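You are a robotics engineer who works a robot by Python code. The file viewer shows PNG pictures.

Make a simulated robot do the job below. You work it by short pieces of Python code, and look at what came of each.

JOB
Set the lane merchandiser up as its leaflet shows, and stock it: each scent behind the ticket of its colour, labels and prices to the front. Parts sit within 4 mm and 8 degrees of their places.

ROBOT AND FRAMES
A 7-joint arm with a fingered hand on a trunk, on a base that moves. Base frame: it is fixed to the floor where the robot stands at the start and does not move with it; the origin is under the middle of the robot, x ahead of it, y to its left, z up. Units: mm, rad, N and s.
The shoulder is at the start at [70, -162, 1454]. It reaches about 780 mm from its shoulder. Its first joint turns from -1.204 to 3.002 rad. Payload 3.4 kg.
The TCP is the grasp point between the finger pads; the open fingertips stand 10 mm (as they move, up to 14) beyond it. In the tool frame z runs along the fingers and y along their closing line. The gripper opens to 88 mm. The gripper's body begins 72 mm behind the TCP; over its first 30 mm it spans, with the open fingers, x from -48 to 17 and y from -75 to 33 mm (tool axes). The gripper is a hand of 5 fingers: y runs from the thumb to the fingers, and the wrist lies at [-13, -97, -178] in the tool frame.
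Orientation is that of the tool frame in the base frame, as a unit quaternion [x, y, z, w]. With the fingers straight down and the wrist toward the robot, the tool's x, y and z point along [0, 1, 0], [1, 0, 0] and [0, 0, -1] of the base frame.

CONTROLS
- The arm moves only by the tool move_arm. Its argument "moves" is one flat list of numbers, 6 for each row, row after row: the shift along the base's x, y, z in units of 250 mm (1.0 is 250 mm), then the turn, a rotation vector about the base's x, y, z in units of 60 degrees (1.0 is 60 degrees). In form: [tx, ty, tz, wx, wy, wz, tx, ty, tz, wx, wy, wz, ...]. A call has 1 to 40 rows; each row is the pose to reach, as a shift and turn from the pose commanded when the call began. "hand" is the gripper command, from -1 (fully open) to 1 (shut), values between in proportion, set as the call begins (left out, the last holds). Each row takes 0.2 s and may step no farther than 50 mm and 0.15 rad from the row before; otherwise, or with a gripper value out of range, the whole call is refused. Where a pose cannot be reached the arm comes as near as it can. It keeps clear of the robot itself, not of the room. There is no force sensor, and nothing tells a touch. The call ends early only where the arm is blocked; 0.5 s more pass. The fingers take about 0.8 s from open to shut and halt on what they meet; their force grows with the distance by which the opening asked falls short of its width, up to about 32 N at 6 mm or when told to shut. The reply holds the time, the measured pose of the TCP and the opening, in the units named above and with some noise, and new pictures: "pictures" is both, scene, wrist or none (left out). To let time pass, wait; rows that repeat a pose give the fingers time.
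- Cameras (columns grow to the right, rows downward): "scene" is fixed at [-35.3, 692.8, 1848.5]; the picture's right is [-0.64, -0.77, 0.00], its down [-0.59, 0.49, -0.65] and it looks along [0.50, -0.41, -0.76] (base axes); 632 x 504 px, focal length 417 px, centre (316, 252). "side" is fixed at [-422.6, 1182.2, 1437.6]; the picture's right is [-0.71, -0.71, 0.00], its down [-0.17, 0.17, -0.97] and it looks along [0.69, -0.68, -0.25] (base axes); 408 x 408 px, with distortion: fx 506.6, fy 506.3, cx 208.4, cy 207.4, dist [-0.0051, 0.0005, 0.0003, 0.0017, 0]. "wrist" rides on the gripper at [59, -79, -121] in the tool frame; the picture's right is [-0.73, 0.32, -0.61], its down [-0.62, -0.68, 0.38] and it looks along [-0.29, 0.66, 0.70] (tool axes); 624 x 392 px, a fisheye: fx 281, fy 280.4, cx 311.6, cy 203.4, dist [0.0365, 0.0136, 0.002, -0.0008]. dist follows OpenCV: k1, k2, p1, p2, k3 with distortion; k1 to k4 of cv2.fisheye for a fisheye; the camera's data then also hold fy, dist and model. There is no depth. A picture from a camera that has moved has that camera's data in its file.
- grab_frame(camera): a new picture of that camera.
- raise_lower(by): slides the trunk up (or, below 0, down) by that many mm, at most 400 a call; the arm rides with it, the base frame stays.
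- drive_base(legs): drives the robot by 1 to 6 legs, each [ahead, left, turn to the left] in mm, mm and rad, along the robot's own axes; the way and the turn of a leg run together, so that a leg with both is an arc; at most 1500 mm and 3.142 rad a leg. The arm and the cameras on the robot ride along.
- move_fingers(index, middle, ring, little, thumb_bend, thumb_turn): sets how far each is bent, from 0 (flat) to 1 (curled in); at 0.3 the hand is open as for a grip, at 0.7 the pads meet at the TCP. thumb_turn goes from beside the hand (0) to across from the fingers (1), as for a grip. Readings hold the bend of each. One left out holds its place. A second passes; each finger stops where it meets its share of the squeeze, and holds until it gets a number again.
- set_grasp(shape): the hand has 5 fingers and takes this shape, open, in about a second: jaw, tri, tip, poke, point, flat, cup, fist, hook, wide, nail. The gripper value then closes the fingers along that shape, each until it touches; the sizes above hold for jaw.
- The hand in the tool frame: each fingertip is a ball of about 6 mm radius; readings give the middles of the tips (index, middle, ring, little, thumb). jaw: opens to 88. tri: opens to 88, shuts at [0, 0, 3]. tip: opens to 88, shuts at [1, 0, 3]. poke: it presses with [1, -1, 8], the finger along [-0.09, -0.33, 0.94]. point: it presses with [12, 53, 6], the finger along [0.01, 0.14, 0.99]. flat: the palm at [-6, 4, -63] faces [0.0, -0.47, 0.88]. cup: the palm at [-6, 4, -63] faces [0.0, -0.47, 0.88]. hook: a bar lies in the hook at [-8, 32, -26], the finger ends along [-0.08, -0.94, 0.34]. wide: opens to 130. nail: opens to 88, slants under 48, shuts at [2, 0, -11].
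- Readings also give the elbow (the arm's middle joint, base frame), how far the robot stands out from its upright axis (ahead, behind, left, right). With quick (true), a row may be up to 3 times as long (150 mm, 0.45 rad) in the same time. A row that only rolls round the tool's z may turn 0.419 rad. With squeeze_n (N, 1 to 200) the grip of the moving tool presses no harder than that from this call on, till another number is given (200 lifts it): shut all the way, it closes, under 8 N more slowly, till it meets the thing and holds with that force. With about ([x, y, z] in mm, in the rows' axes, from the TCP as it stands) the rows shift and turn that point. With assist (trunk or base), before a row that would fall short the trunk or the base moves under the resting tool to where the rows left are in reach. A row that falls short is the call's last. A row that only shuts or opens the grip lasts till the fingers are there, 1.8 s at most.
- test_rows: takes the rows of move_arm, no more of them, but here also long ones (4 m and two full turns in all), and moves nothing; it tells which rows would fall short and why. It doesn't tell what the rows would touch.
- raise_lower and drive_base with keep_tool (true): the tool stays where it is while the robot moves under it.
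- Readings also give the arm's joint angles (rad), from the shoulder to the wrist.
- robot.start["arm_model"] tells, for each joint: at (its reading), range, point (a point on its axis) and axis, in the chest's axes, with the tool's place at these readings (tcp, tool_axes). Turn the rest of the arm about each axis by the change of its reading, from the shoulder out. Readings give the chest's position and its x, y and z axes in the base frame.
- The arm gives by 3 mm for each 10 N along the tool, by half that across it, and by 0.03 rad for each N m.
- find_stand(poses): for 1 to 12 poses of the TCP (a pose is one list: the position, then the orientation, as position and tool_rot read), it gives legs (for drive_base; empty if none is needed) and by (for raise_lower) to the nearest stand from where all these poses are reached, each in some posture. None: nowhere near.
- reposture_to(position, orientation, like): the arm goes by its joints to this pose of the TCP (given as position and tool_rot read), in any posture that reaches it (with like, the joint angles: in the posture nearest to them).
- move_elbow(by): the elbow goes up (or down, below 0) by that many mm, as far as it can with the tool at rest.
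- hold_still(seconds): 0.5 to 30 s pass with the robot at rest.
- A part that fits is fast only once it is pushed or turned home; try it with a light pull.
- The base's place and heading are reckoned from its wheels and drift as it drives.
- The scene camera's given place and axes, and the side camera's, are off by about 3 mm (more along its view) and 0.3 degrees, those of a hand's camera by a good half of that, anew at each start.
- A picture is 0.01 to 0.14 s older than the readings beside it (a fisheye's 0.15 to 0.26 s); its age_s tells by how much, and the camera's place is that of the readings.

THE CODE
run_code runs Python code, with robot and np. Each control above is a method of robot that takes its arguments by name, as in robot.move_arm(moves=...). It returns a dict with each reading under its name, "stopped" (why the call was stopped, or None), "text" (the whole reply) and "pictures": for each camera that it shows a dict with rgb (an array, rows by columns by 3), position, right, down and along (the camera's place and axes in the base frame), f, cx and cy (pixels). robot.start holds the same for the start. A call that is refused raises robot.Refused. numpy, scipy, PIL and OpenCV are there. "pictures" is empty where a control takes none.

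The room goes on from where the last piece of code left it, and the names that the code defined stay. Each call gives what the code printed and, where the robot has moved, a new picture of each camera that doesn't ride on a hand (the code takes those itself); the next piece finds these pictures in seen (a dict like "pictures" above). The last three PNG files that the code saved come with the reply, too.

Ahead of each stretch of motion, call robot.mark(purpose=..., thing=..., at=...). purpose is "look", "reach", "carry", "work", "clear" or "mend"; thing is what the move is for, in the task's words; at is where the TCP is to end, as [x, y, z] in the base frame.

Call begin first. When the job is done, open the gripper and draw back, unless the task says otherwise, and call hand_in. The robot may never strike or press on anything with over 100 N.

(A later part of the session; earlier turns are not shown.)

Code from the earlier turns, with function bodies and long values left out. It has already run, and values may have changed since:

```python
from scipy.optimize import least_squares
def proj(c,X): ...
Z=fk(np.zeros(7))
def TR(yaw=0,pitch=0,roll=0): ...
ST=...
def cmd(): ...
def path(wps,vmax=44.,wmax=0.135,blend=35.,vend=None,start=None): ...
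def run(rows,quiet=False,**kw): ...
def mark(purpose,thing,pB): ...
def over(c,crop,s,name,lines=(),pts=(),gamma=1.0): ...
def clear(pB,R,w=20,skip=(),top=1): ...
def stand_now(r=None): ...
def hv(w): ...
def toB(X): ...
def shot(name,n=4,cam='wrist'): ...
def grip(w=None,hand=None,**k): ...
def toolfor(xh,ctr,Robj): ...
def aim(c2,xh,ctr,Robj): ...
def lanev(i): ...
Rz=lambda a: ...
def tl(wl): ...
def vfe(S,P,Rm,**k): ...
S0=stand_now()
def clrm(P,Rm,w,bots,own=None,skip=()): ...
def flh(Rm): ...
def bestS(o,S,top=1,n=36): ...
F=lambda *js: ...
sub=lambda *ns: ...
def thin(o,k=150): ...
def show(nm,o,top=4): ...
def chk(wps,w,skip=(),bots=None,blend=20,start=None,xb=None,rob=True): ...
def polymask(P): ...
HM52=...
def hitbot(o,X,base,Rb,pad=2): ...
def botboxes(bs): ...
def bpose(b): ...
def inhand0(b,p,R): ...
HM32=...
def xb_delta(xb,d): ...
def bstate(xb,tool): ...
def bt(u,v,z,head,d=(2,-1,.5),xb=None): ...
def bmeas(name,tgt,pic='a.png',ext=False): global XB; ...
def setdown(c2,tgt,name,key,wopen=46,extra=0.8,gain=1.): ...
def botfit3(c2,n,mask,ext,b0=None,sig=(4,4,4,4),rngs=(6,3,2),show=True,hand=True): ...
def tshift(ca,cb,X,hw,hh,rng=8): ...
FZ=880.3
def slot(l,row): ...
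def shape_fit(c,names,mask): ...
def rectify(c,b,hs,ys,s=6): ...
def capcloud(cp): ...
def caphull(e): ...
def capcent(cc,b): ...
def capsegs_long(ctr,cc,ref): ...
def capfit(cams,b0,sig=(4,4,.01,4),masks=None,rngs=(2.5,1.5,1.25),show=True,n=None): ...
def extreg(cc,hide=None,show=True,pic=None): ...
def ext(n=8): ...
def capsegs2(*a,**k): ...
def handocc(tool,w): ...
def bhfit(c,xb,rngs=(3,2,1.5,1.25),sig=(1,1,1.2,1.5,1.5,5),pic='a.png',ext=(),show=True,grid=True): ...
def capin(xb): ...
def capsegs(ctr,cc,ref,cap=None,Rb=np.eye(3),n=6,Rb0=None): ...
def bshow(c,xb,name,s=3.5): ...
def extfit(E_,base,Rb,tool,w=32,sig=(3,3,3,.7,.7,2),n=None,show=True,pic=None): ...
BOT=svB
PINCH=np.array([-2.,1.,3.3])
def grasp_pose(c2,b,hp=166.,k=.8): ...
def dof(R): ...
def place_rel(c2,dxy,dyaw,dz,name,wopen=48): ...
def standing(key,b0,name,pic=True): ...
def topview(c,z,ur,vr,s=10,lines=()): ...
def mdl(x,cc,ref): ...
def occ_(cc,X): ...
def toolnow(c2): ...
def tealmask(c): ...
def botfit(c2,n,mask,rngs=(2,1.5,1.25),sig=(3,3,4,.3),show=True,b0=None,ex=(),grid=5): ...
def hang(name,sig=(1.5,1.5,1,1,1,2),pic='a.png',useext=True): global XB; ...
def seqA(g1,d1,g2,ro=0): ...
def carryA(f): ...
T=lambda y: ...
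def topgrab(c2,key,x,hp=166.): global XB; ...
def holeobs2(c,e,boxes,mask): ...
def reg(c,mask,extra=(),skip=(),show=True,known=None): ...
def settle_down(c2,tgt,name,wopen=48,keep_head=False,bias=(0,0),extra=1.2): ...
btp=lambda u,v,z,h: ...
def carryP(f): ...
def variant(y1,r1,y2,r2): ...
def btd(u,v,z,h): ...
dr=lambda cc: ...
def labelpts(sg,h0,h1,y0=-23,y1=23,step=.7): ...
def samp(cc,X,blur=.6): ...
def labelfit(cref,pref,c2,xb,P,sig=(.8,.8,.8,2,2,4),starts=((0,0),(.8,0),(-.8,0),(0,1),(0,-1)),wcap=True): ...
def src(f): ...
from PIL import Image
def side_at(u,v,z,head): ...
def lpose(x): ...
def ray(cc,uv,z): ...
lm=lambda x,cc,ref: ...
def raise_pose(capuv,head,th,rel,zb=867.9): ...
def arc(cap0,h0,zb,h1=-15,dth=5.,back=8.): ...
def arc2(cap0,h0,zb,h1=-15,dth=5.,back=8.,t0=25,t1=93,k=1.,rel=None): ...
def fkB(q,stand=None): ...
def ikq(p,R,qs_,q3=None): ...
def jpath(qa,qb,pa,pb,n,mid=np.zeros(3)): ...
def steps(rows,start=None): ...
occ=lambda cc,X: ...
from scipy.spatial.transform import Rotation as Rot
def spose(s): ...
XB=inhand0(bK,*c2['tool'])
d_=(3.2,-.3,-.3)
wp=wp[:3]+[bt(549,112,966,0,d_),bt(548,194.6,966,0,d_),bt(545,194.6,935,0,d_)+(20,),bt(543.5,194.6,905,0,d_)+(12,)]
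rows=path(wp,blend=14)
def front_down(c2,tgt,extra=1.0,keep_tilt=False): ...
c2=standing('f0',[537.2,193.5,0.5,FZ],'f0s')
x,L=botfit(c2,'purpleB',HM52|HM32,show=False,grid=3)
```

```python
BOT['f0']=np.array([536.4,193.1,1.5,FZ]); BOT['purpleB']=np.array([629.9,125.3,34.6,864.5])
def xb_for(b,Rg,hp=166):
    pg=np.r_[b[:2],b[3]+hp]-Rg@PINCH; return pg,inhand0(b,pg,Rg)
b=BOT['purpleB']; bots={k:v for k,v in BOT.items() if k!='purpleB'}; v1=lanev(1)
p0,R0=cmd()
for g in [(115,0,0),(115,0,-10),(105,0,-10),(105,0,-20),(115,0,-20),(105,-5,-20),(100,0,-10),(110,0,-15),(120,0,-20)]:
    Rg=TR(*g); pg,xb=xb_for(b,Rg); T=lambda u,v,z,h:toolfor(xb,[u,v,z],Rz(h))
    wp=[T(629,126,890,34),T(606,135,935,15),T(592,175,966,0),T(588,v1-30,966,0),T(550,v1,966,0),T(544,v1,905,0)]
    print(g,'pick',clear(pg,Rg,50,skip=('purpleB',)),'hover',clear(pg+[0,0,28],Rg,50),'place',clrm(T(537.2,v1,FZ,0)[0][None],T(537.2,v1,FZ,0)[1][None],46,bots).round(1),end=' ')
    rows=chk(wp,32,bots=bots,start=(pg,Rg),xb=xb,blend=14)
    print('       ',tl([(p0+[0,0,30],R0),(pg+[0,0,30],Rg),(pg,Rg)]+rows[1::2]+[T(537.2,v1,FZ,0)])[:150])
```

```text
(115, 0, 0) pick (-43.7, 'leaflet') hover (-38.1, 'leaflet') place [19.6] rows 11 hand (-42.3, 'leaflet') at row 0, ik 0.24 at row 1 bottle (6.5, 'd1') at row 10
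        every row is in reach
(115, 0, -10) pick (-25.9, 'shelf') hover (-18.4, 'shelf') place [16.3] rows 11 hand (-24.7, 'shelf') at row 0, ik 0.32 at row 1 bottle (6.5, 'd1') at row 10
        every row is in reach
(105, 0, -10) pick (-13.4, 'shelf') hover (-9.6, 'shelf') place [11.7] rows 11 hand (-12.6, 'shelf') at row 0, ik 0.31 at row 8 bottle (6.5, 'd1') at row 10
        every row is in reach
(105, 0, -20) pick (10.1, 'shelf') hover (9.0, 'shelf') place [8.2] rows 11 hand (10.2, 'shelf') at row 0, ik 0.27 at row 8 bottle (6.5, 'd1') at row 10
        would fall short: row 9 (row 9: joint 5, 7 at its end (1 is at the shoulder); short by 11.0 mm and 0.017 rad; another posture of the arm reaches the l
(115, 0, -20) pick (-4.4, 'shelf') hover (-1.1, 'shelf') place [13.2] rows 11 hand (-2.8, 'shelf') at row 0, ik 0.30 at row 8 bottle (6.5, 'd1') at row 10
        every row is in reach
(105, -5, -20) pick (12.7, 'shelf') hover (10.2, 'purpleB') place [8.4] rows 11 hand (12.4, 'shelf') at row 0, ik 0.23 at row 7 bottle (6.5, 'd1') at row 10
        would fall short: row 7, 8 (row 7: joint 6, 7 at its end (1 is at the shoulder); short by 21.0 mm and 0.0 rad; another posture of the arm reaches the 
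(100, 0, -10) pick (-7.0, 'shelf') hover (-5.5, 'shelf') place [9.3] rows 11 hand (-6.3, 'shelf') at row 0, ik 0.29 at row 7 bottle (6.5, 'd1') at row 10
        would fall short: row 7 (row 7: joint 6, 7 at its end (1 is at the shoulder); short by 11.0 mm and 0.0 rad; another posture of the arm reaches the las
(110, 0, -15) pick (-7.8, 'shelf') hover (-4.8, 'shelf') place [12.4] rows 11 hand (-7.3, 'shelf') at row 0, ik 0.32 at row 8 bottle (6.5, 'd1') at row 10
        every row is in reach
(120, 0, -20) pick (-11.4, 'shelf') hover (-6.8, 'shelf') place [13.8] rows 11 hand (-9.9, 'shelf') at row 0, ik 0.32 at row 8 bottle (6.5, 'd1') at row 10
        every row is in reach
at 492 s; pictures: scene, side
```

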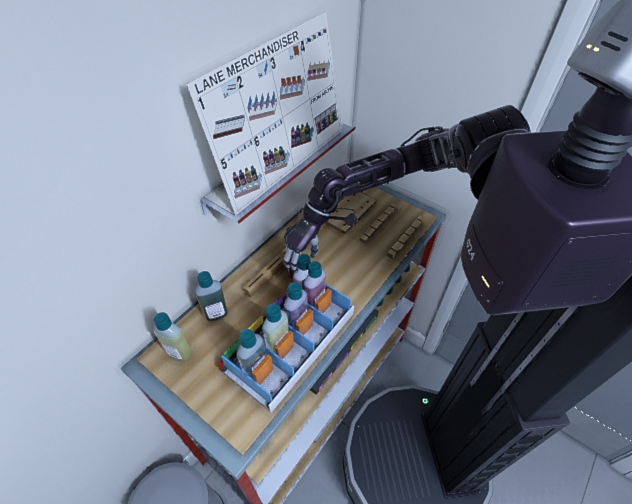

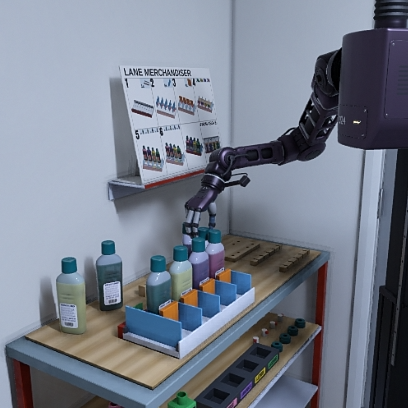

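```python
res=[]
for yw in (100,105,110,115,120,125):
  for pt in (-10,-5,0):
    for rl in (-15,-20,-25,-30):
        Rg=TR(yw,pt,rl); pg,xb=xb_for(b,Rg); pp,Rp=toolfor(xb,[537.2,v1,FZ],Rz(0))
        a=min(clear(pg,Rg,50,skip=('purpleB',))[0],clear(pg+[-4,0,28],Rg,50,skip=('purpleB',))[0]); own=clrm(pg[None],Rg[None],50,{},b,skip=('shelf','leaflet'))[0]
        cp=clrm(pp[None],Rp[None],46,bots)[0]
        if min(a,cp)>7.5: res.append((yw,pt,rl,a,round(own,1),round(cp,1)))
for g in res:
    Rg=TR(*g[:3]); pg,xb=xb_for(b,Rg); T=lambda u,v,z,h:toolfor(xb,[u,v,z],Rz(h))
    wp=[T(627,126,890,34),T(606,135,935,15),T(592,175,966,0),T(588,v1-30,966,0),T(550,v1,966,0),T(544,v1,905,0),T(537.2,v1,FZ,0)]
    print(g,tl([(p0+[0,0,30],R0),(pg+[0,0,30],Rg),(pg,Rg)]+wp)[:110])
```

```text
(100, -10, -15, 8.7, np.float64(11.1), np.float64(8.9)) would fall short: row 6, 7, 8, 9, 10 (row 6: joint 6, 7 at its end (1 is at the shoulder); short by 3.0 mm and
(105, -10, -20, 15.7, np.float64(11.5), np.float64(9.0)) would fall short: row 7, 8, 9 (row 7: joint 6, 7 at its end (1 is at the shoulder); short by 36.0 mm and 0.0 r
(105, -5, -20, 12.7, np.float64(12.4), np.float64(8.4)) would fall short: row 8, 9 (row 8: joint 6, 7 at its end (1 is at the shoulder); short by 44.0 mm and 0.0 rad;
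(105, 0, -20, 10.1, np.float64(13.4), np.float64(8.2)) would fall short: row 9, 10 (row 9: joint 1, 2 at its end (1 is at the shoulder); short by 39.0 mm and 0.0 rad
(110, -10, -20, 11.8, np.float64(11.5), np.float64(10.9)) would fall short: row 8, 9 (row 8: joint 6, 7 at its end (1 is at the shoulder); short by 47.0 mm and 0.0 rad;
(110, -10, -25, 21.7, np.float64(11.9), np.float64(9.2)) would fall short: row 8, 9, 10 (row 8: joint 6, 7 at its end (1 is at the shoulder); short by 47.0 mm and 0.0 
(110, -10, -30, 31.3, np.float64(12.2), np.float64(7.6)) would fall short: row 8, 9, 10 (row 8: joint 6, 7 at its end (1 is at the shoulder); short by 46.0 mm and 0.0 
(110, -5, -20, 7.9, np.float64(12.4), np.float64(10.7)) would fall short: row 8 (row 8: joint 6, 7 at its end (1 is at the shoulder); short by 18.0 mm and 0.0 rad; an
(110, -5, -25, 18.0, np.float64(12.9), np.float64(9.0)) would fall short: row 8, 10 (row 8: joint 6, 7 at its end (1 is at the shoulder); short by 14.0 mm and 0.017 r
(110, 0, -25, 13.7, np.float64(14.1), np.float64(9.1)) would fall short: row 9, 10 (row 9: joint 5, 7 at its end (1 is at the shoulder); short by 11.0 mm and 0.0 rad
(110, 0, -30, 24.8, np.float64(14.6), np.float64(7.7)) would fall short: row 8, 9, 10 (row 8: joint 5, 7 at its end (1 is at the shoulder); short by 9.0 mm and 0.0 r
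(115, -10, -20, 7.8, np.float64(11.5), np.float64(12.9)) would fall short: row 8 (row 8: joint 6, 7 at its end (1 is at the shoulder); short by 17.0 mm and 0.0 rad; an
(115, -10, -25, 17.2, np.float64(11.9), np.float64(11.3)) would fall short: row 8 (row 8: joint 6, 7 at its end (1 is at the shoulder); short by 17.0 mm and 0.0 rad; an
(115, -10, -30, 26.5, np.float64(12.2), np.float64(9.8)) would fall short: row 8, 9, 10 (row 8: joint 6, 7 at its end (1 is at the shoulder); short by 14.0 mm and 0.01
(115, -5, -25, 12.7, np.float64(12.9), np.float64(11.4)) every row is in reach
(115, -5, -30, 22.3, np.float64(13.3), np.float64(9.9)) would fall short: row 9, 10 (row 9: joint 5, 7 at its end (1 is at the shoulder); short by 22.0 mm and 0.017 r
(115, 0, -30, 14.5, np.float64(14.6), np.float64(9.7)) would fall short: row 9, 10 (row 9: joint 5 at its end (1 is at the shoulder); short by 35.0 mm and 0.0 rad; a
(120, -10, -25, 12.5, np.float64(11.9), np.float64(13.5)) every row is in reach
(120, -10, -30, 21.4, np.float64(12.2), np.float64(12.0)) would fall short: row 10 (row 10: joint 5, 7 at its end (1 is at the shoulder); short by 9.0 mm and 0.017 rad;
(120, -5, -30, 13.7, np.float64(13.3), np.float64(11.3)) would fall short: row 10 (row 10: joint 5 at its end (1 is at the shoulder); short by 17.0 mm and 0.0 rad; ano
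(125, -10, -30, 15.5, np.float64(12.2), np.float64(9.2)) every row is in reach
at 492 s; pictures: scene, side
```

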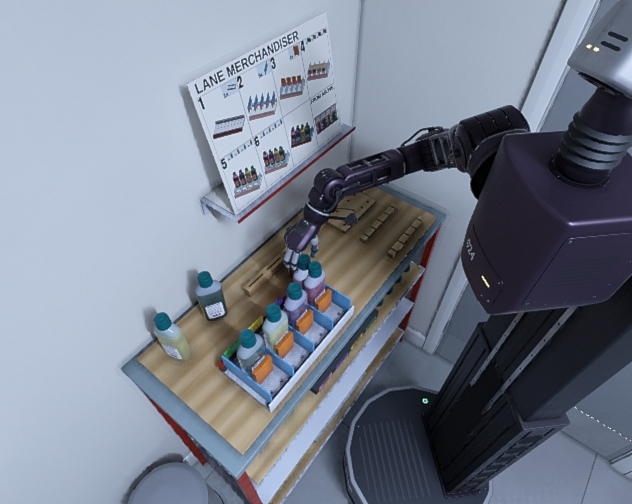

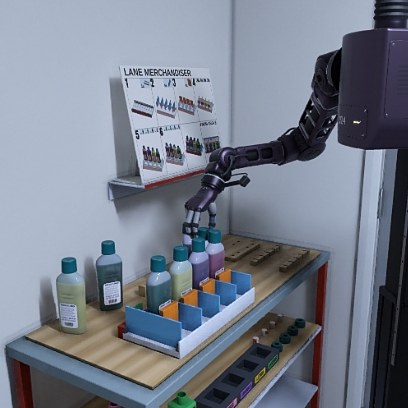

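```python
def sols(p,R,q3s=(-1.,-.6,-.3,0,.3,.6)):
    out=[]
    for q3 in q3s:
        best=None
        for q5,q7 in ((0,0),(1.5,-1),(-1.5,1)):
            q=ikq(p,R,np.array([-.2,.7,q3,1.6,q5,-.7,q7]))
            if np.linalg.norm(fkB(q)[0]-p)<1: best=q; break
        if best is None: continue
        q=best.copy(); w=lambda a:(a+np.pi)%(2*np.pi)-np.pi
        if q[5]>0: q[4]+=np.pi; q[5]*=-1; q[6]+=np.pi
        q[4]=w(q[4]); q[6]=w(q[6]); out.append(q)
    return np.array(out)
poses={'now':(p0,R0)}
Rg=TR(112,-3,-25); pg,xb=xb_for(BOT['purpleB'],Rg); poses['purple pick']=(pg,Rg); poses['purple hi']=toolfor(xb,[550,v1,966],Rz(0)); poses['purple place']=toolfor(xb,[537,v1,FZ],Rz(0))
Rg=TR(-10,0,30); pg,xb=xb_for(BOT['yellowA'],Rg); poses['yellow pick']=(pg,Rg); poses['yellow place']=toolfor(xb,[537,lanev(2),FZ],Rz(0))
Rg=TR(42,0,0); pg,xb=xb_for(BOT['greenA'],Rg); poses['green pick']=(pg,Rg); poses['green place']=toolfor(xb,[537,lanev(3),FZ],Rz(0))
for k,(p,R) in poses.items(): print(k); print(sols(p,R).round(2))
```

```text
now
[[ 0.28  1.37 -1.    1.94  1.01 -0.37  0.08]
 [-0.04  1.29 -0.6   1.94  1.08 -0.48 -0.07]
 [-0.22  1.16 -0.3   1.94  1.11 -0.63 -0.21]
 [-0.3   0.89 -0.    1.94  1.09 -0.91 -0.42]
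 [-0.22  0.5   0.3   1.94  0.96 -1.31 -0.69]
 [-0.04  0.12  0.6   1.94  0.72 -1.67 -1.  ]]
purple pick
[[ 0.23  1.42 -1.    1.59  2.45 -0.32 -2.12]
 [-0.09  1.36 -0.6   1.59  2.2  -0.38 -1.93]
 [-0.27  1.26 -0.3   1.59  1.96 -0.49 -1.79]
 [-0.34  1.07  0.    1.59  1.68 -0.72 -1.69]
 [-0.27  0.76  0.3   1.59  1.38 -1.08 -1.71]
 [-0.09  0.45  0.6   1.59  1.08 -1.46 -1.85]]
purple hi
[[ 0.56  1.15 -1.    2.26  0.41 -1.14  0.44]
 [ 0.25  1.01 -0.6   2.26  0.42 -1.23  0.22]
 [ 0.08  0.79 -0.3   2.26  0.41 -1.35 -0.05]
 [ 0.01  0.41  0.    2.26  0.33 -1.51 -0.47]
 [ 0.08 -0.04  0.3   2.26  0.16 -1.65 -0.98]
 [ 0.25 -0.4   0.6   2.26 -0.01 -1.68 -1.43]]
purple place
[[ 0.35  1.02 -1.    2.08  0.16 -1.01  0.47]
 [ 0.07  0.86 -0.6   2.08  0.2  -1.06  0.17]
 [-0.08  0.63 -0.3   2.08  0.23 -1.12 -0.15]
 [-0.14  0.28 -0.    2.08  0.22 -1.21 -0.59]
 [-0.08 -0.11  0.3   2.08  0.17 -1.3  -1.06]
 [ 0.07 -0.41  0.6   2.08  0.09 -1.35 -1.46]]
yellow pick
[[ 0.91  0.21 -1.    0.64  0.12 -0.75  1.9 ]
 [ 0.83  0.13 -0.6   0.64 -0.12 -0.75  1.7 ]
 [ 0.79  0.05 -0.3   0.64 -0.3  -0.73  1.55]
 [ 0.77 -0.04 -0.    0.64 -0.48 -0.69  1.4 ]
 [ 0.79 -0.13  0.3   0.64 -0.66 -0.64  1.26]
 [ 0.83 -0.21  0.6   0.64 -0.84 -0.57  1.12]]
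yellow place
[[ 0.57  0.93 -1.    1.53  1.6  -0.58 -0.02]
 [ 0.35  0.8  -0.6   1.53  1.41 -0.8  -0.04]
 [ 0.24  0.63 -0.3   1.53  1.25 -1.02 -0.11]
 [ 0.21  0.4   0.    1.53  1.06 -1.26 -0.23]
 [ 0.24  0.15  0.3   1.53  0.82 -1.5  -0.41]
 [ 0.35 -0.08  0.6   1.53  0.55 -1.69 -0.63]]
green pick
[[ 0.8   0.67 -1.    1.12  0.7  -0.76  0.55]
 [ 0.64  0.55 -0.6   1.12  0.56 -0.88  0.32]
 [ 0.57  0.42 -0.3   1.12  0.43 -0.96  0.13]
 [ 0.55  0.26 -0.    1.12  0.27 -1.03 -0.08]
 [ 0.57  0.09  0.3   1.12  0.09 -1.07 -0.31]
 [ 0.64 -0.06  0.6   1.12 -0.08 -1.07 -0.53]]
green place
[[ 0.67  0.65 -1.    1.58  0.72 -0.89  0.31]
 [ 0.46  0.48 -0.6   1.58  0.62 -1.07  0.03]
 [ 0.36  0.28 -0.3   1.58  0.5  -1.21 -0.21]
 [ 0.32  0.03 -0.    1.58  0.33 -1.33 -0.49]
 [ 0.36 -0.22  0.3   1.58  0.14 -1.4  -0.79]
 [ 0.46 -0.43  0.6   1.58 -0.04 -1.41 -1.06]]
at 492 s; pictures: none, as the robot has not moved
```

```python
def flipm(p,R,dz=0):
    S_=sols(p-[0,0,dz],R,q3s=(-1.2,-.9,-.6,-.3,0,.3))
    m=np.minimum.reduce([S_[:,4]-np.pi+2.86,3-(S_[:,6]+np.pi),1.41+S_[:,5]]); j=m.argmax(); return round(float(m[j]),2),round(float(S_[j,2]),1)
for g in [(115,-5,-25),(118,-5,-27),(120,-5,-30),(120,-8,-26),(125,-8,-32)]:
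    Rg=TR(*g); pg,xb=xb_for(BOT['purpleB'],Rg); T=lambda u,v,z,h:toolfor(xb,[u,v,z],Rz(h))
    print(g,clear(pg,Rg,50,skip=('purpleB',)),[(dz,flipm(*T(550,v1,966,0),dz),flipm(*T(537,v1,FZ,0),dz)) for dz in (-80,0,80)])
print(ST['last']['trunk travel left (down, up)'])
```

```text
(115, -5, -25) (12.7, 'shelf') [(-80, (-0.16, -0.3), (-0.03, -0.3)), (0, (-0.03, -0.3), (-0.01, -0.3)), (80, (0.04, -0.3), (-0.05, 0.0))]
(118, -5, -27) (12.2, 'shelf') [(-80, (-0.12, -0.3), (0.02, -0.3)), (0, (0.02, -0.3), (-0.01, -0.3)), (80, (0.03, -0.3), (-0.03, 0.3))]
(120, -5, -30) (13.7, 'shelf') [(-80, (-0.1, -0.3), (0.07, -0.3)), (0, (0.07, -0.3), (-0.03, 0.0)), (80, (0.0, 0.0), (-0.02, 0.3))]
(120, -8, -26) (12.0, 'shelf') [(-80, (-0.18, -0.3), (0.01, -0.3)), (0, (0.02, -0.3), (0.04, -0.3)), (80, (0.09, -0.3), (-0.03, 0.0))]
(125, -8, -32) (13.8, 'shelf') [(-80, (-0.11, -0.3), (0.08, -0.3)), (0, (0.1, -0.3), (-0.01, 0.0)), (80, (0.02, -0.3), (-0.02, 0.3))]
[-940.0, 0.0]
at 492 s; pictures: none, as the robot has not moved
```

```python
from scipy.interpolate import PchipInterpolator as PI
STN=stand_now(); qn=np.array(ST['last']['joint angles']); p0,R0=cmd()
GP=(110,-2,-23); Rg=TR(*GP); pg,xb=xb_for(BOT['purpleB'],Rg); pHv=pg+[-3,0,27]
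print(clear(pg,Rg,50,skip=('purpleB',)),clear(pHv,Rg,50,top=2))
Tt=lambda u,v,z,h:toolfor(xb,[u,v,z],Rz(h))
after=[(pg,Rg),Tt(606,135,935,15),Tt(588,v1-30,966,0),Tt(550,v1,966,0),Tt(537.2,v1,FZ,0),Tt(537.2,v1,FZ,-20)]
def resample(D,amax=.125,pmax=30.,start=None):
    st=steps(D,start); cost=np.cumsum(np.maximum(st[:,0]/pmax,st[:,1]/amax)); n=int(np.ceil(cost[-1]))+1
    t=np.linspace(0,1,n+1)[1:]; k=1./n; v=np.minimum.reduce([np.ones(n),(t-k/2)/(1.2*k)*.8+.2,(1-t+k/2)/(1.2*k)*.8+.2]); s=np.cumsum(v)/v.sum()*cost[-1]
    return [D[min(np.searchsorted(cost,x-1e-9),len(D)-1)] for x in s]
def flippath(pa,Ra,pm,q3m,r,q5c,q3b):
    qa=ikq(pa,Ra,qn); qb=ikq(pHv,Rg,np.array([-.3,1.1,q3b,1.6,1.7,-.7,-1.7]))
    ts=[0,.25,.42,.5,.58,.75,1]; q5=PI(ts,[qa[4],(qa[4]+q5c)/2-.1,q5c-.15,q5c,q5c+.15,(qb[4]+q5c)/2+.1,qb[4]]); q6=PI(ts,[qa[5],r*1.4,r*.6,0,-r*.6,-r*1.25,qb[5]])
    P_=PI([0,.5,.8,1],np.array([pa,pm,(pm+pHv)/2+[0,0,8],pHv])); q3=PI([0,.5,1],[qa[2],q3m,qb[2]]); q=qa.copy(); D=[]
    for t in np.linspace(0,1,121)[1:]:
        Rt=(Rot.from_rotvec(Rot.from_matrix(Rg@Ra.T).as_rotvec()*t)*Rot.from_matrix(Ra)).as_matrix()
        g=lambda y:np.r_[y[0],y[1],q3(t),y[2],q5(t),q6(t),y[3]]
        def f(y):
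            a,B_=fkB(g(y)); return np.r_[a-P_(t),5*Rot.from_matrix(Rt.T@B_).as_rotvec()@Z[1].T[:,2]]
        y=least_squares(f,q[[0,1,3,6]]).x; q=g(y); D.append(fkB(q)+(q,))
    D[-1]=(pHv,Rg,qb); return D
pa=p0+[2,-2,30]
for q3m,r,q5c,q3b in [(-.1,.3,-.2,-.1),(-.3,.3,-.2,-.3),(-.3,.3,.3,-.3),(-.3,.3,-.8,-.3),(-.5,.25,0,-.3)]:
    D=flippath(pa,R0,np.array([565,150,1105.]),q3m,r,q5c,q3b); rr=[d[:2] for d in resample(D,start=(pa,R0))]
    st=steps(rr,(pa,R0)); print((q3m,r,q5c,q3b),len(rr),st.max(0).round(2),st.sum(0).round(2),min(clear(p,R,50) for p,R in rr),D[-1][2].round(2),tl([(pa,R0)]+rr+after)[:120])
```

```text
(11.9, 'shelf') [(12.0, 'purpleB'), (14.0, 'shelf')]
(-0.1, 0.3, -0.2, -0.1) 15 [22.89  0.14] [145.64   1.62] (12.0, 'purpleB') [-0.42  1.3  -0.1   1.68  1.9  -0.53 -1.63] would fall short: row 22 (row 22: joint 5, 7 at its end (1 is at the shoulder); short by 4.0 mm and 0.349 rad; another p
(-0.3, 0.3, -0.2, -0.3) 11 [22.89  0.12] [139.14   1.1 ] (12.0, 'purpleB') [-0.33  1.4  -0.3   1.68  2.08 -0.42 -1.74] would fall short: row 17, 18 (row 17: joint 5, 7 at its end (1 is at the shoulder); short by 11.0 mm and 0.0 rad; anothe
(-0.3, 0.3, 0.3, -0.3) 11 [26.03  0.12] [139.18   1.12] (12.0, 'purpleB') [-0.33  1.4  -0.3   1.68  2.08 -0.42 -1.74] would fall short: row 17, 18 (row 17: joint 5, 7 at its end (1 is at the shoulder); short by 11.0 mm and 0.0 rad; anothe
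(-0.3, 0.3, -0.8, -0.3) 10 [23.38  0.13] [139.05   1.07] (12.0, 'purpleB') [-0.33  1.4  -0.3   1.68  2.08 -0.42 -1.74] would fall short: row 17 (row 17: joint 5, 7 at its end (1 is at the shoulder); short by 4.0 mm and 0.349 rad; another p
(-0.5, 0.25, 0, -0.3) 10 [26.03  0.12] [139.13   1.07] (12.0, 'purpleB') [-0.33  1.4  -0.3   1.68  2.08 -0.42 -1.74] would fall short: row 17 (row 17: joint 5, 7 at its end (1 is at the shoulder); short by 4.0 mm and 0.349 rad; another p
at 492 s; pictures: scene, side
```

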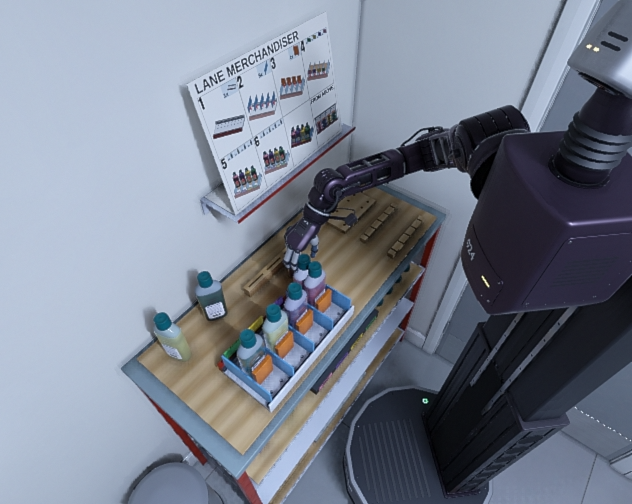

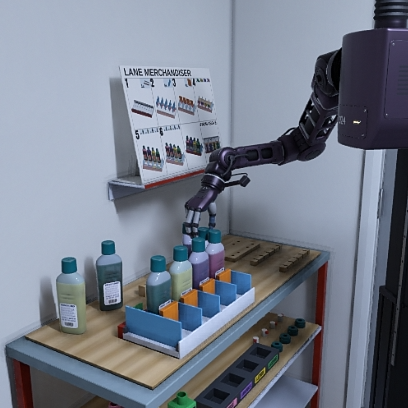

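```python
good=[]
for q3m,r,q5c in [(.1,.35,-.8),(.1,.35,0),(.1,.35,.6),(.3,.35,-.8),(.3,.35,0),(.3,.35,.6),(0.,.55,-1.),(0.,.55,-.2),(0,.55,.6),(.2,.55,-1.2),(.2,.55,-.3)]:
    D=flippath(pa,R0,np.array([565,150,1105.]),q3m,r,q5c,0.); rr=[d[:2] for d in resample(D,start=(pa,R0))]
    st=steps(rr,(pa,R0)); t_=tl([(pa,R0)]+rr+after) if len(rr)<33 else 'long'
    print((q3m,r,q5c),len(rr),st.max(0).round(2),st.sum(0).round(2),min(clear(p,R,50) for p,R in rr),'q4max',max(d[2][3] for d in D).round(2),t_[:100])
```

```text
(0.1, 0.35, -0.8) 60 [19.91  2.11] [153.9    7.23] (12.0, 'purpleB') q4max 2.14 long
(0.1, 0.35, 0) 58 [23.91  1.34] [145.76   6.96] (11.6, 'f0') q4max 2.11 long
(0.1, 0.35, 0.6) 55 [26.8   2.29] [150.7    6.57] (12.0, 'purpleB') q4max 2.02 long
(0.3, 0.35, -0.8) 39 [15.77  1.09] [139.45   4.38] (-4.7, 'purpleB') q4max 2.14 long
(0.3, 0.35, 0) 26 [23.91  0.18] [139.86   2.93] (12.0, 'purpleB') q4max 2.15 would fall short: row 33 (row 33: joint 5, 7 at its end (1 is at the shoulder); short by 3.0 mm and 
(0.3, 0.35, 0.6) 38 [28.15  0.29] [141.29   4.47] (12.0, 'purpleB') q4max 2.12 long
(0.0, 0.55, -1.0) 62 [17.17  2.35] [168.02   7.51] (12.0, 'purpleB') q4max 2.21 long
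(0.0, 0.55, -0.2) 34 [19.91  0.23] [159.82   3.86] (12.0, 'purpleB') q4max 2.18 long
(0, 0.55, 0.6) 43 [24.49  0.32] [157.44   4.92] (12.0, 'purpleB') q4max 2.1 long
(0.2, 0.55, -1.2) 62 [19.57  1.54] [150.93   7.3 ] (-6.5, 'purpleB') q4max 2.21 long
(0.2, 0.55, -0.3) 53 [21.24  2.53] [145.18   6.34] (12.0, 'purpleB') q4max 2.2 long
at 492 s; pictures: scene, side
```

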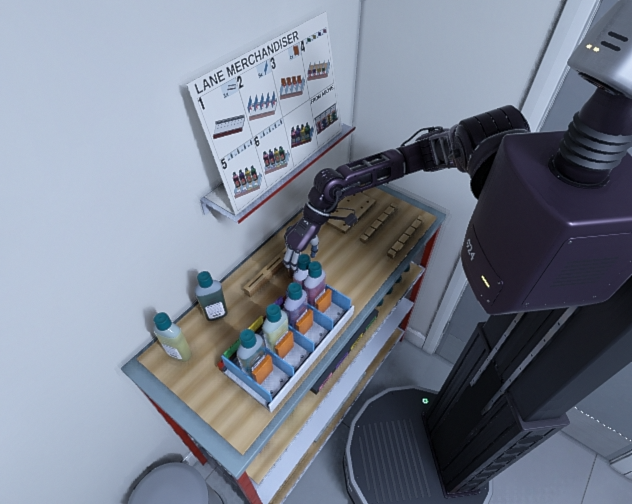

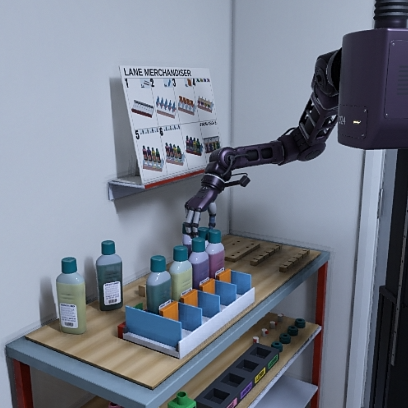

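```python
b=BOT['yellowA']; bots={k:v for k,v in BOT.items() if k!='yellowA'}; v2=lanev(2)
res=[]
for yw in (-15,-10,-5,0,5,10,15):
  for pt in (-5,0,5,10):
    for rl in (0,10,15,20,25,30):
        Rg=TR(yw,pt,rl); pg,xb=xb_for(b,Rg); pp,Rp=toolfor(xb,[537.2,v2,FZ],Rz(0))
        cp=clrm(pp[None],Rp[None],46,bots)[0]; ch=clrm(np.array([pp+[10,0,85],pp+[45,0,85]]),np.array([Rp,Rp]),32,bots)
        ik=vfe(S0,np.array([pg,pg+[0,0,28],pp,pp+[10,0,85]]),np.array([Rg,Rg,Rp,Rp]))
        if min(cp,ch[0])>7.5 and ik.min()>0: res.append((yw,pt,rl,round(float(cp),1),ch.round().tolist(),ik.round(2).tolist()))
for r_ in sorted(res,key=lambda r:(abs(r[1])>0,r[2],-min(r[5])))[:45]: print(r_)
```

```text
(15, 0, 15, 20.2, [53.0, 18.0], [0.04, 0.3, 0.51, 0.46])
(10, 0, 15, 21.4, [62.0, 27.0], [0.03, 0.3, 0.55, 0.44])
(5, 0, 20, 19.2, [55.0, 20.0], [0.17, 0.37, 0.58, 0.44])
(10, 0, 20, 21.3, [46.0, 11.0], [0.17, 0.38, 0.54, 0.45])
(0, 0, 20, 16.8, [63.0, 30.0], [0.15, 0.36, 0.59, 0.47])
(15, 0, 20, 13.8, [37.0, 2.0], [0.15, 0.36, 0.48, 0.47])
(-5, 0, 20, 14.4, [66.0, 40.0], [0.09, 0.33, 0.58, 0.49])
(0, 0, 25, 17.0, [50.0, 15.0], [0.26, 0.44, 0.59, 0.48])
(5, 0, 25, 13.8, [40.0, 5.0], [0.26, 0.44, 0.57, 0.44])
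(-5, 0, 25, 14.5, [57.0, 25.0], [0.24, 0.43, 0.58, 0.48])
(-10, 0, 25, 12.0, [59.0, 34.0], [0.2, 0.4, 0.58, 0.47])
(-15, 0, 25, 9.4, [60.0, 34.0], [0.12, 0.35, 0.61, 0.47])
(-5, 0, 30, 14.7, [46.0, 11.0], [0.33, 0.5, 0.58, 0.48])
(0, 0, 30, 7.7, [35.0, 0.0], [0.33, 0.5, 0.6, 0.48])
(-10, 0, 30, 12.2, [50.0, 22.0], [0.31, 0.48, 0.6, 0.47])
(-15, 0, 30, 9.6, [53.0, 25.0], [0.26, 0.45, 0.64, 0.47])
(15, 10, 10, 18.9, [64.0, 30.0], [0.25, 0.43, 0.59, 0.47])
(10, 10, 10, 21.0, [69.0, 41.0], [0.19, 0.39, 0.64, 0.47])
(15, 5, 10, 19.7, [67.0, 32.0], [0.12, 0.34, 0.59, 0.48])
(5, 10, 10, 18.9, [69.0, 45.0], [0.09, 0.33, 0.66, 0.49])
(10, 5, 10, 21.3, [71.0, 42.0], [0.05, 0.31, 0.58, 0.49])
(15, 10, 15, 19.6, [49.0, 14.0], [0.32, 0.49, 0.58, 0.48])
(10, 10, 15, 21.3, [59.0, 26.0], [0.29, 0.47, 0.61, 0.47])
(5, 10, 15, 19.0, [64.0, 36.0], [0.24, 0.43, 0.65, 0.49])
(15, 5, 15, 20.0, [51.0, 16.0], [0.22, 0.41, 0.6, 0.46])
(10, 5, 15, 21.4, [61.0, 26.0], [0.2, 0.4, 0.59, 0.49])
(0, 10, 15, 16.6, [68.0, 41.0], [0.16, 0.38, 0.65, 0.52])
(5, 5, 15, 19.1, [67.0, 37.0], [0.16, 0.37, 0.58, 0.48])
(0, 5, 15, 16.7, [70.0, 44.0], [0.08, 0.32, 0.59, 0.48])
(-5, 10, 15, 14.1, [67.0, 44.0], [0.0, 0.3, 0.66, 0.53])
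(10, 10, 20, 16.1, [45.0, 10.0], [0.35, 0.52, 0.58, 0.47])
(5, 10, 20, 19.2, [55.0, 21.0], [0.33, 0.5, 0.63, 0.49])
(10, 5, 20, 18.3, [45.0, 10.0], [0.29, 0.46, 0.59, 0.49])
(0, 10, 20, 16.8, [60.0, 31.0], [0.28, 0.46, 0.65, 0.53])
(15, 5, 20, 9.2, [35.0, 0.0], [0.28, 0.46, 0.55, 0.44])
(5, 5, 20, 19.2, [56.0, 21.0], [0.27, 0.45, 0.58, 0.48])
(0, 5, 20, 16.8, [61.0, 32.0], [0.24, 0.42, 0.59, 0.47])
(-5, 10, 20, 14.3, [63.0, 35.0], [0.21, 0.41, 0.65, 0.56])
(-5, 5, 20, 14.4, [64.0, 38.0], [0.17, 0.38, 0.63, 0.47])
(-10, 10, 20, 11.8, [65.0, 37.0], [0.09, 0.34, 0.65, 0.56])
(-10, 5, 20, 11.8, [66.0, 39.0], [0.06, 0.32, 0.66, 0.47])
(5, 10, 25, 12.2, [41.0, 6.0], [0.39, 0.55, 0.6, 0.47])
(0, 10, 25, 16.9, [50.0, 18.0], [0.36, 0.53, 0.65, 0.53])
(5, 5, 25, 12.5, [41.0, 6.0], [0.34, 0.5, 0.59, 0.48])
(0, 5, 25, 17.0, [52.0, 17.0], [0.33, 0.49, 0.58, 0.47])
at 492 s; pictures: none, as the robot has not moved
```

```python
Rg=TR(3,0,21); pg,xb=xb_for(BOT['yellowA'],Rg); pHv=pg+[-3,-3,27]
Tt=lambda u,v,z,h:toolfor(xb,[u,v,z],Rz(h))
after=[(pg,Rg),Tt(640,470,940,-50),Tt(560,v2,966,0),Tt(537.2,v2,FZ,0)]
cands={}
for pt in (0,15,25,35,45):
  for y1,y2,r1,r2 in [(62,30,0,10),(70,35,10,20),(62,25,-10,0)]:
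    wps=[(p0+[2,0,26],R0,20),(np.array([560,250,1105.]),TR(y1,pt*.85,r1)),(np.array([620,390,1105.]),TR(y2,pt,r2)),(pHv+[-8,-10,14],TR(6,pt*.1,20)),(pHv,Rg)]
    rr=path(wps,blend=22); st=steps(rr); t_=tl(rr+after); cands[(pt,y1,y2,r1,r2)]=rr
    print((pt,y1,y2,r1,r2),len(rr),st.sum(0).round(2),min(clear(p,R,50) for p,R in rr[2:-2]),t_[:100])
```

```text
(0, 62, 30, 0, 10) 14 [385.81   1.4 ] (19.1, 'f0') would fall short: row 5, 6, 7, 8, 9, 10, 11, 12, 13, 14, 15, 16, 17 (row 5: joint 6, 7 at its end (1
(0, 70, 35, 10, 20) 14 [385.66   1.43] (17.4, 'shelf') would fall short: row 6, 7, 8, 9, 10, 11, 12, 13, 14, 15, 16, 17 (row 6: joint 6, 7 at its end (1 is
(0, 62, 25, -10, 0) 15 [386.28   1.54] (17.4, 'f0') would fall short: row 6, 7, 8, 9, 10, 11, 12, 13, 14, 15, 16, 17, 18 (row 6: joint 6, 7 at its end (
(15, 62, 30, 0, 10) 14 [386.41   1.47] (13.9, 'f0') would fall short: row 8, 9, 10, 11, 12, 13, 14, 15, 16, 17 (row 8: joint 5, 7 at its end (1 is at th
(15, 70, 35, 10, 20) 15 [386.02   1.51] (15.5, 'f0') would fall short: row 10, 11, 12, 13, 14, 15, 16, 17, 18 (row 10: joint 5, 7 at its end (1 is at the
(15, 62, 25, -10, 0) 15 [386.72   1.6 ] (13.0, 'f0') would fall short: row 7, 8, 9, 10, 11, 12, 13, 14, 15, 16, 17, 18 (row 7: joint 5, 7 at its end (1 i
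(25, 62, 30, 0, 10) 15 [386.75   1.62] (10.7, 'f0') would fall short: row 9, 10, 11, 12, 13, 14, 15, 16, 17, 18 (row 9: the arm would meet the robot's b
(25, 70, 35, 10, 20) 16 [386.84   1.68] (11.3, 'f0') would fall short: row 11, 12, 13, 14, 15, 16, 17, 18, 19 (row 11: joint 5, 7 at its end (1 is at the
(25, 62, 25, -10, 0) 16 [386.99   1.75] (10.4, 'f0') would fall short: row 8, 9, 10, 11, 12, 13, 14, 15, 16, 17, 18, 19 (row 8: the arm would meet the ro
(35, 62, 30, 0, 10) 17 [387.43   1.83] (8.5, 'f0') would fall short: row 11, 12, 13, 14, 15, 16, 17, 18, 19, 20 (row 11: the arm would meet the robot's
(35, 70, 35, 10, 20) 18 [387.3   1.9] (8.7, 'f0') would fall short: row 12, 13, 14, 15, 16, 17, 18, 19, 20, 21 (row 12: the arm would meet the robot's
(35, 62, 25, -10, 0) 18 [387.51   1.95] (8.5, 'f0') would fall short: row 10, 11, 12, 13, 14, 15, 16, 17, 18, 19, 20, 21 (row 10: the arm would meet the
(45, 62, 30, 0, 10) 19 [387.85   2.07] (7.3, 'f0') would fall short: row 12, 13, 14, 15, 16, 17, 18, 19, 20, 21, 22 (row 12: the arm would meet the rob
(45, 70, 35, 10, 20) 19 [387.85   2.14] (7.3, 'f0') every row is in reach
(45, 62, 25, -10, 0) 20 [387.85   2.18] (7.4, 'f0') would fall short: row 11, 12, 13, 14, 15, 16, 17, 18, 19, 20, 21, 22, 23 (row 11: the arm would meet
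at 492 s; pictures: scene, side
```

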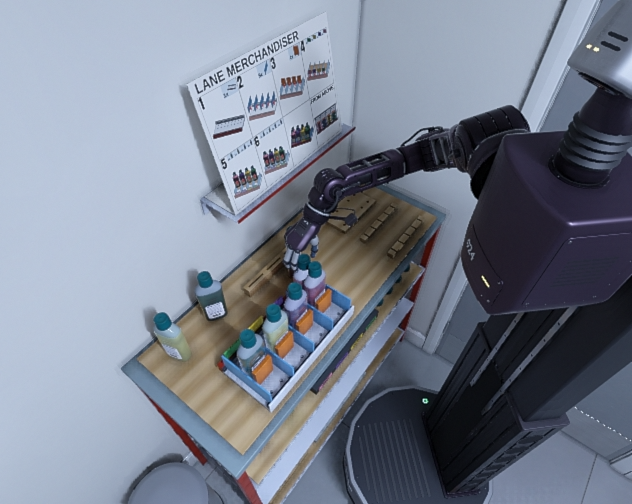

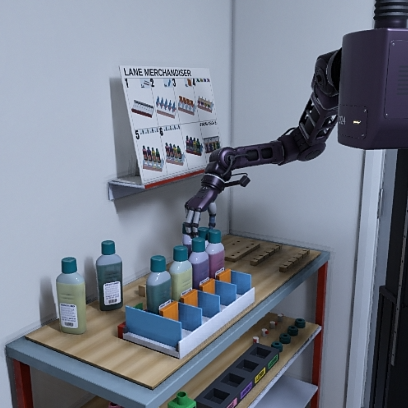

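```python
cands={}
for pt in (30,38,46):
  for y1,y2,r1,r2 in [(80,45,5,15),(80,55,10,20),(75,35,15,25),(85,60,0,10)]:
    wps=[(p0+[2,0,34],R0,22),(np.array([562,265,1110.]),TR(y1,pt*.8,r1)),(np.array([625,400,1108.]),TR(y2,pt,r2)),(pHv+[-10,-14,18],TR(10,pt*.25,21)),(pHv,Rg)]
    rr=path(wps,blend=18); st=steps(rr); t_=tl(rr+after); cands[(pt,y1,y2,r1,r2)]=rr
    print((pt,y1,y2,r1,r2),len(rr),st.sum(0).round(2),min(clear(p,R,50) for p,R in rr[2:-2]),t_[:130])
```

```text
(30, 80, 45, 5, 15) 17 [394.14   1.84] (17.5, 'f0') would fall short: row 12, 13, 14, 15, 16, 17, 18, 19, 20 (row 12: joint 5, 7 at its end (1 is at the shoulder); short by 12.0 mm a
(30, 80, 55, 10, 20) 18 [394.29   1.87] (15.7, 'shelf') would fall short: row 13, 14, 15, 16, 17, 18, 19, 20, 21 (row 13: joint 5, 7 at its end (1 is at the shoulder); short by 9.0 mm an
(30, 75, 35, 15, 25) 18 [394.4    1.89] (16.2, 'yellowA') would fall short: row 13, 14, 15, 16, 17, 18, 19, 20, 21 (row 13: joint 5, 7 at its end (1 is at the shoulder); short by 19.0 mm a
(30, 85, 60, 0, 10) 18 [394.23   1.89] (17.5, 'f0') would fall short: row 13, 14, 15, 16, 17, 18, 19, 20, 21 (row 13: joint 5, 7 at its end (1 is at the shoulder); short by 14.0 mm a
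(38, 80, 45, 5, 15) 19 [394.73   2.02] (15.2, 'yellowA') would fall short: row 13, 14, 15, 16, 17, 18, 19, 20, 21, 22 (row 13: joint 5 at its end (1 is at the shoulder); short by 9.0 mm a
(38, 80, 55, 10, 20) 19 [394.78   2.04] (15.7, 'f0') would fall short: row 14, 15, 16, 17, 18, 19, 20, 21, 22 (row 14: joint 5, 7 at its end (1 is at the shoulder); short by 6.0 mm an
(38, 75, 35, 15, 25) 19 [394.83   2.06] (15.6, 'f0') every row is in reach
(38, 85, 60, 0, 10) 19 [394.66   2.05] (15.8, 'f0') would fall short: row 14, 15, 16, 17, 18, 19, 20, 21, 22 (row 14: joint 5, 7 at its end (1 is at the shoulder); short by 10.0 mm a
(46, 80, 45, 5, 15) 20 [395.13   2.21] (14.7, 'f0') every row is in reach
(46, 80, 55, 10, 20) 21 [395.04   2.22] (14.7, 'f0') every row is in reach
(46, 75, 35, 15, 25) 20 [395.13   2.26] (14.6, 'f0') every row is in reach
(46, 85, 60, 0, 10) 21 [394.96   2.22] (14.7, 'f0') every row is in reach
at 492 s; pictures: scene, side
```

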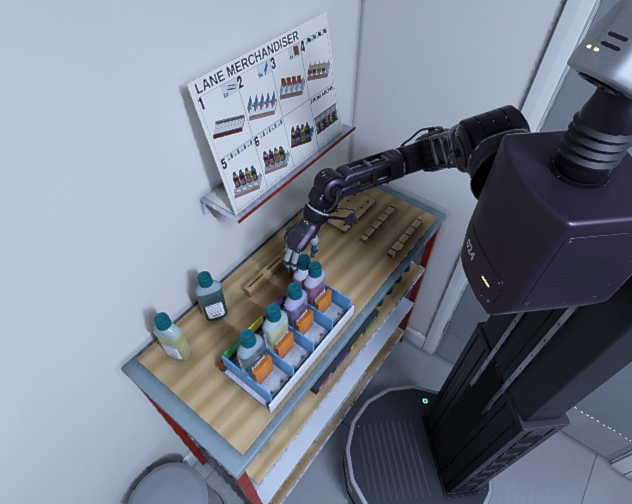

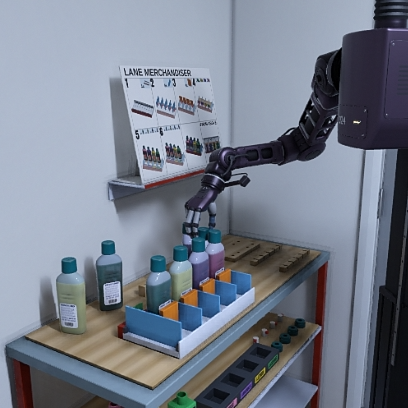

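```python
wps=[(p0+[2,0,36],R0,22),(np.array([560,268,1114.]),TR(80,37,6)),(np.array([622,402,1112.]),TR(45,46,17)),(pHv+[-10,-14,22],TR(10,11.5,21)),(pHv,Rg)]
rr=path(wps,blend=18); t_=tl(rr+after); cl=[clear(p,R,52) for p,R in rr]; print(cl,t_)
assert t_.startswith('every') and min(cl[2:])[0]>9
mark('reach','front lemon bottle',pg)
run(rr+[rr[-1]],hand=hv(50))
c=shot('yA_h',6); E_=ext(10)
Image.fromarray(c['rgb'].astype(np.uint8)).resize((1248,784),Image.LANCZOS).save('b.png')
s=extfit(E_,*bpose(BOT['yellowA']),c['tool'],w=50,sig=(3,3,.3,.01,.01,4),n='yellowA',pic='c.png'); print(s)
x,L=botfit(c,'yellowA',HM52,sig=(3,3,2,2),b0=np.r_[s[:2],s[3],865.5]); print(x)
uv=proj(c,bpose(x)[0]+[0,0,100]).round().astype(int); over(c,(max(uv[0]-140,0),max(uv[1]-115,0),uv[0]+140,uv[1]+115),4,'a.png',lines=L,gamma=.8)
```

```text
[(8.7, 'f0'), (15.7, 'f0'), (16.8, 'f0'), (18.8, 'f0'), (21.1, 'f0'), (29.3, 'f0'), (45.0, 'f0'), (33.9, 'shelf'), (29.6, 'shelf'), (34.2, 'shelf'), (46.2, 'shelf'), (54.7, 'shelf'), (63.4, 'shelf'), (67.9, 'yellowA'), (54.6, 'yellowA'), (43.5, 'yellowA'), (33.8, 'yellowA'), (21.3, 'yellowA'), (13.1, 'yellowA'), (10.3, 'yellowA')] every row is in reach
t 497.1 p [ 685.9  509.6 1060. ] err [ 0.4  0.8 -1.3] rot err [ 0.24 -0.25 -0.12] grip 49.2 stopped None
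   q [ 0.96  0.29 -1.03  0.77  0.34 -0.84  1.51] elbow [ 470.  209. 1290.] chest [  79.  141. 1453.]
   fit n [48, 90] med|r| [0.22, 0.11] sd [0.28 0.21 0.21 0.01 0.01 0.42]
[688.42 512.06 864.65 -72.2   -0.    -0.  ]
   fit n [38] med|r| [0.15] sd [0.28 0.06 0.49 0.47]
[689.32 509.44 -71.45 863.91]
at 497 s; pictures: scene, side, b.png, c.png, a.png
```

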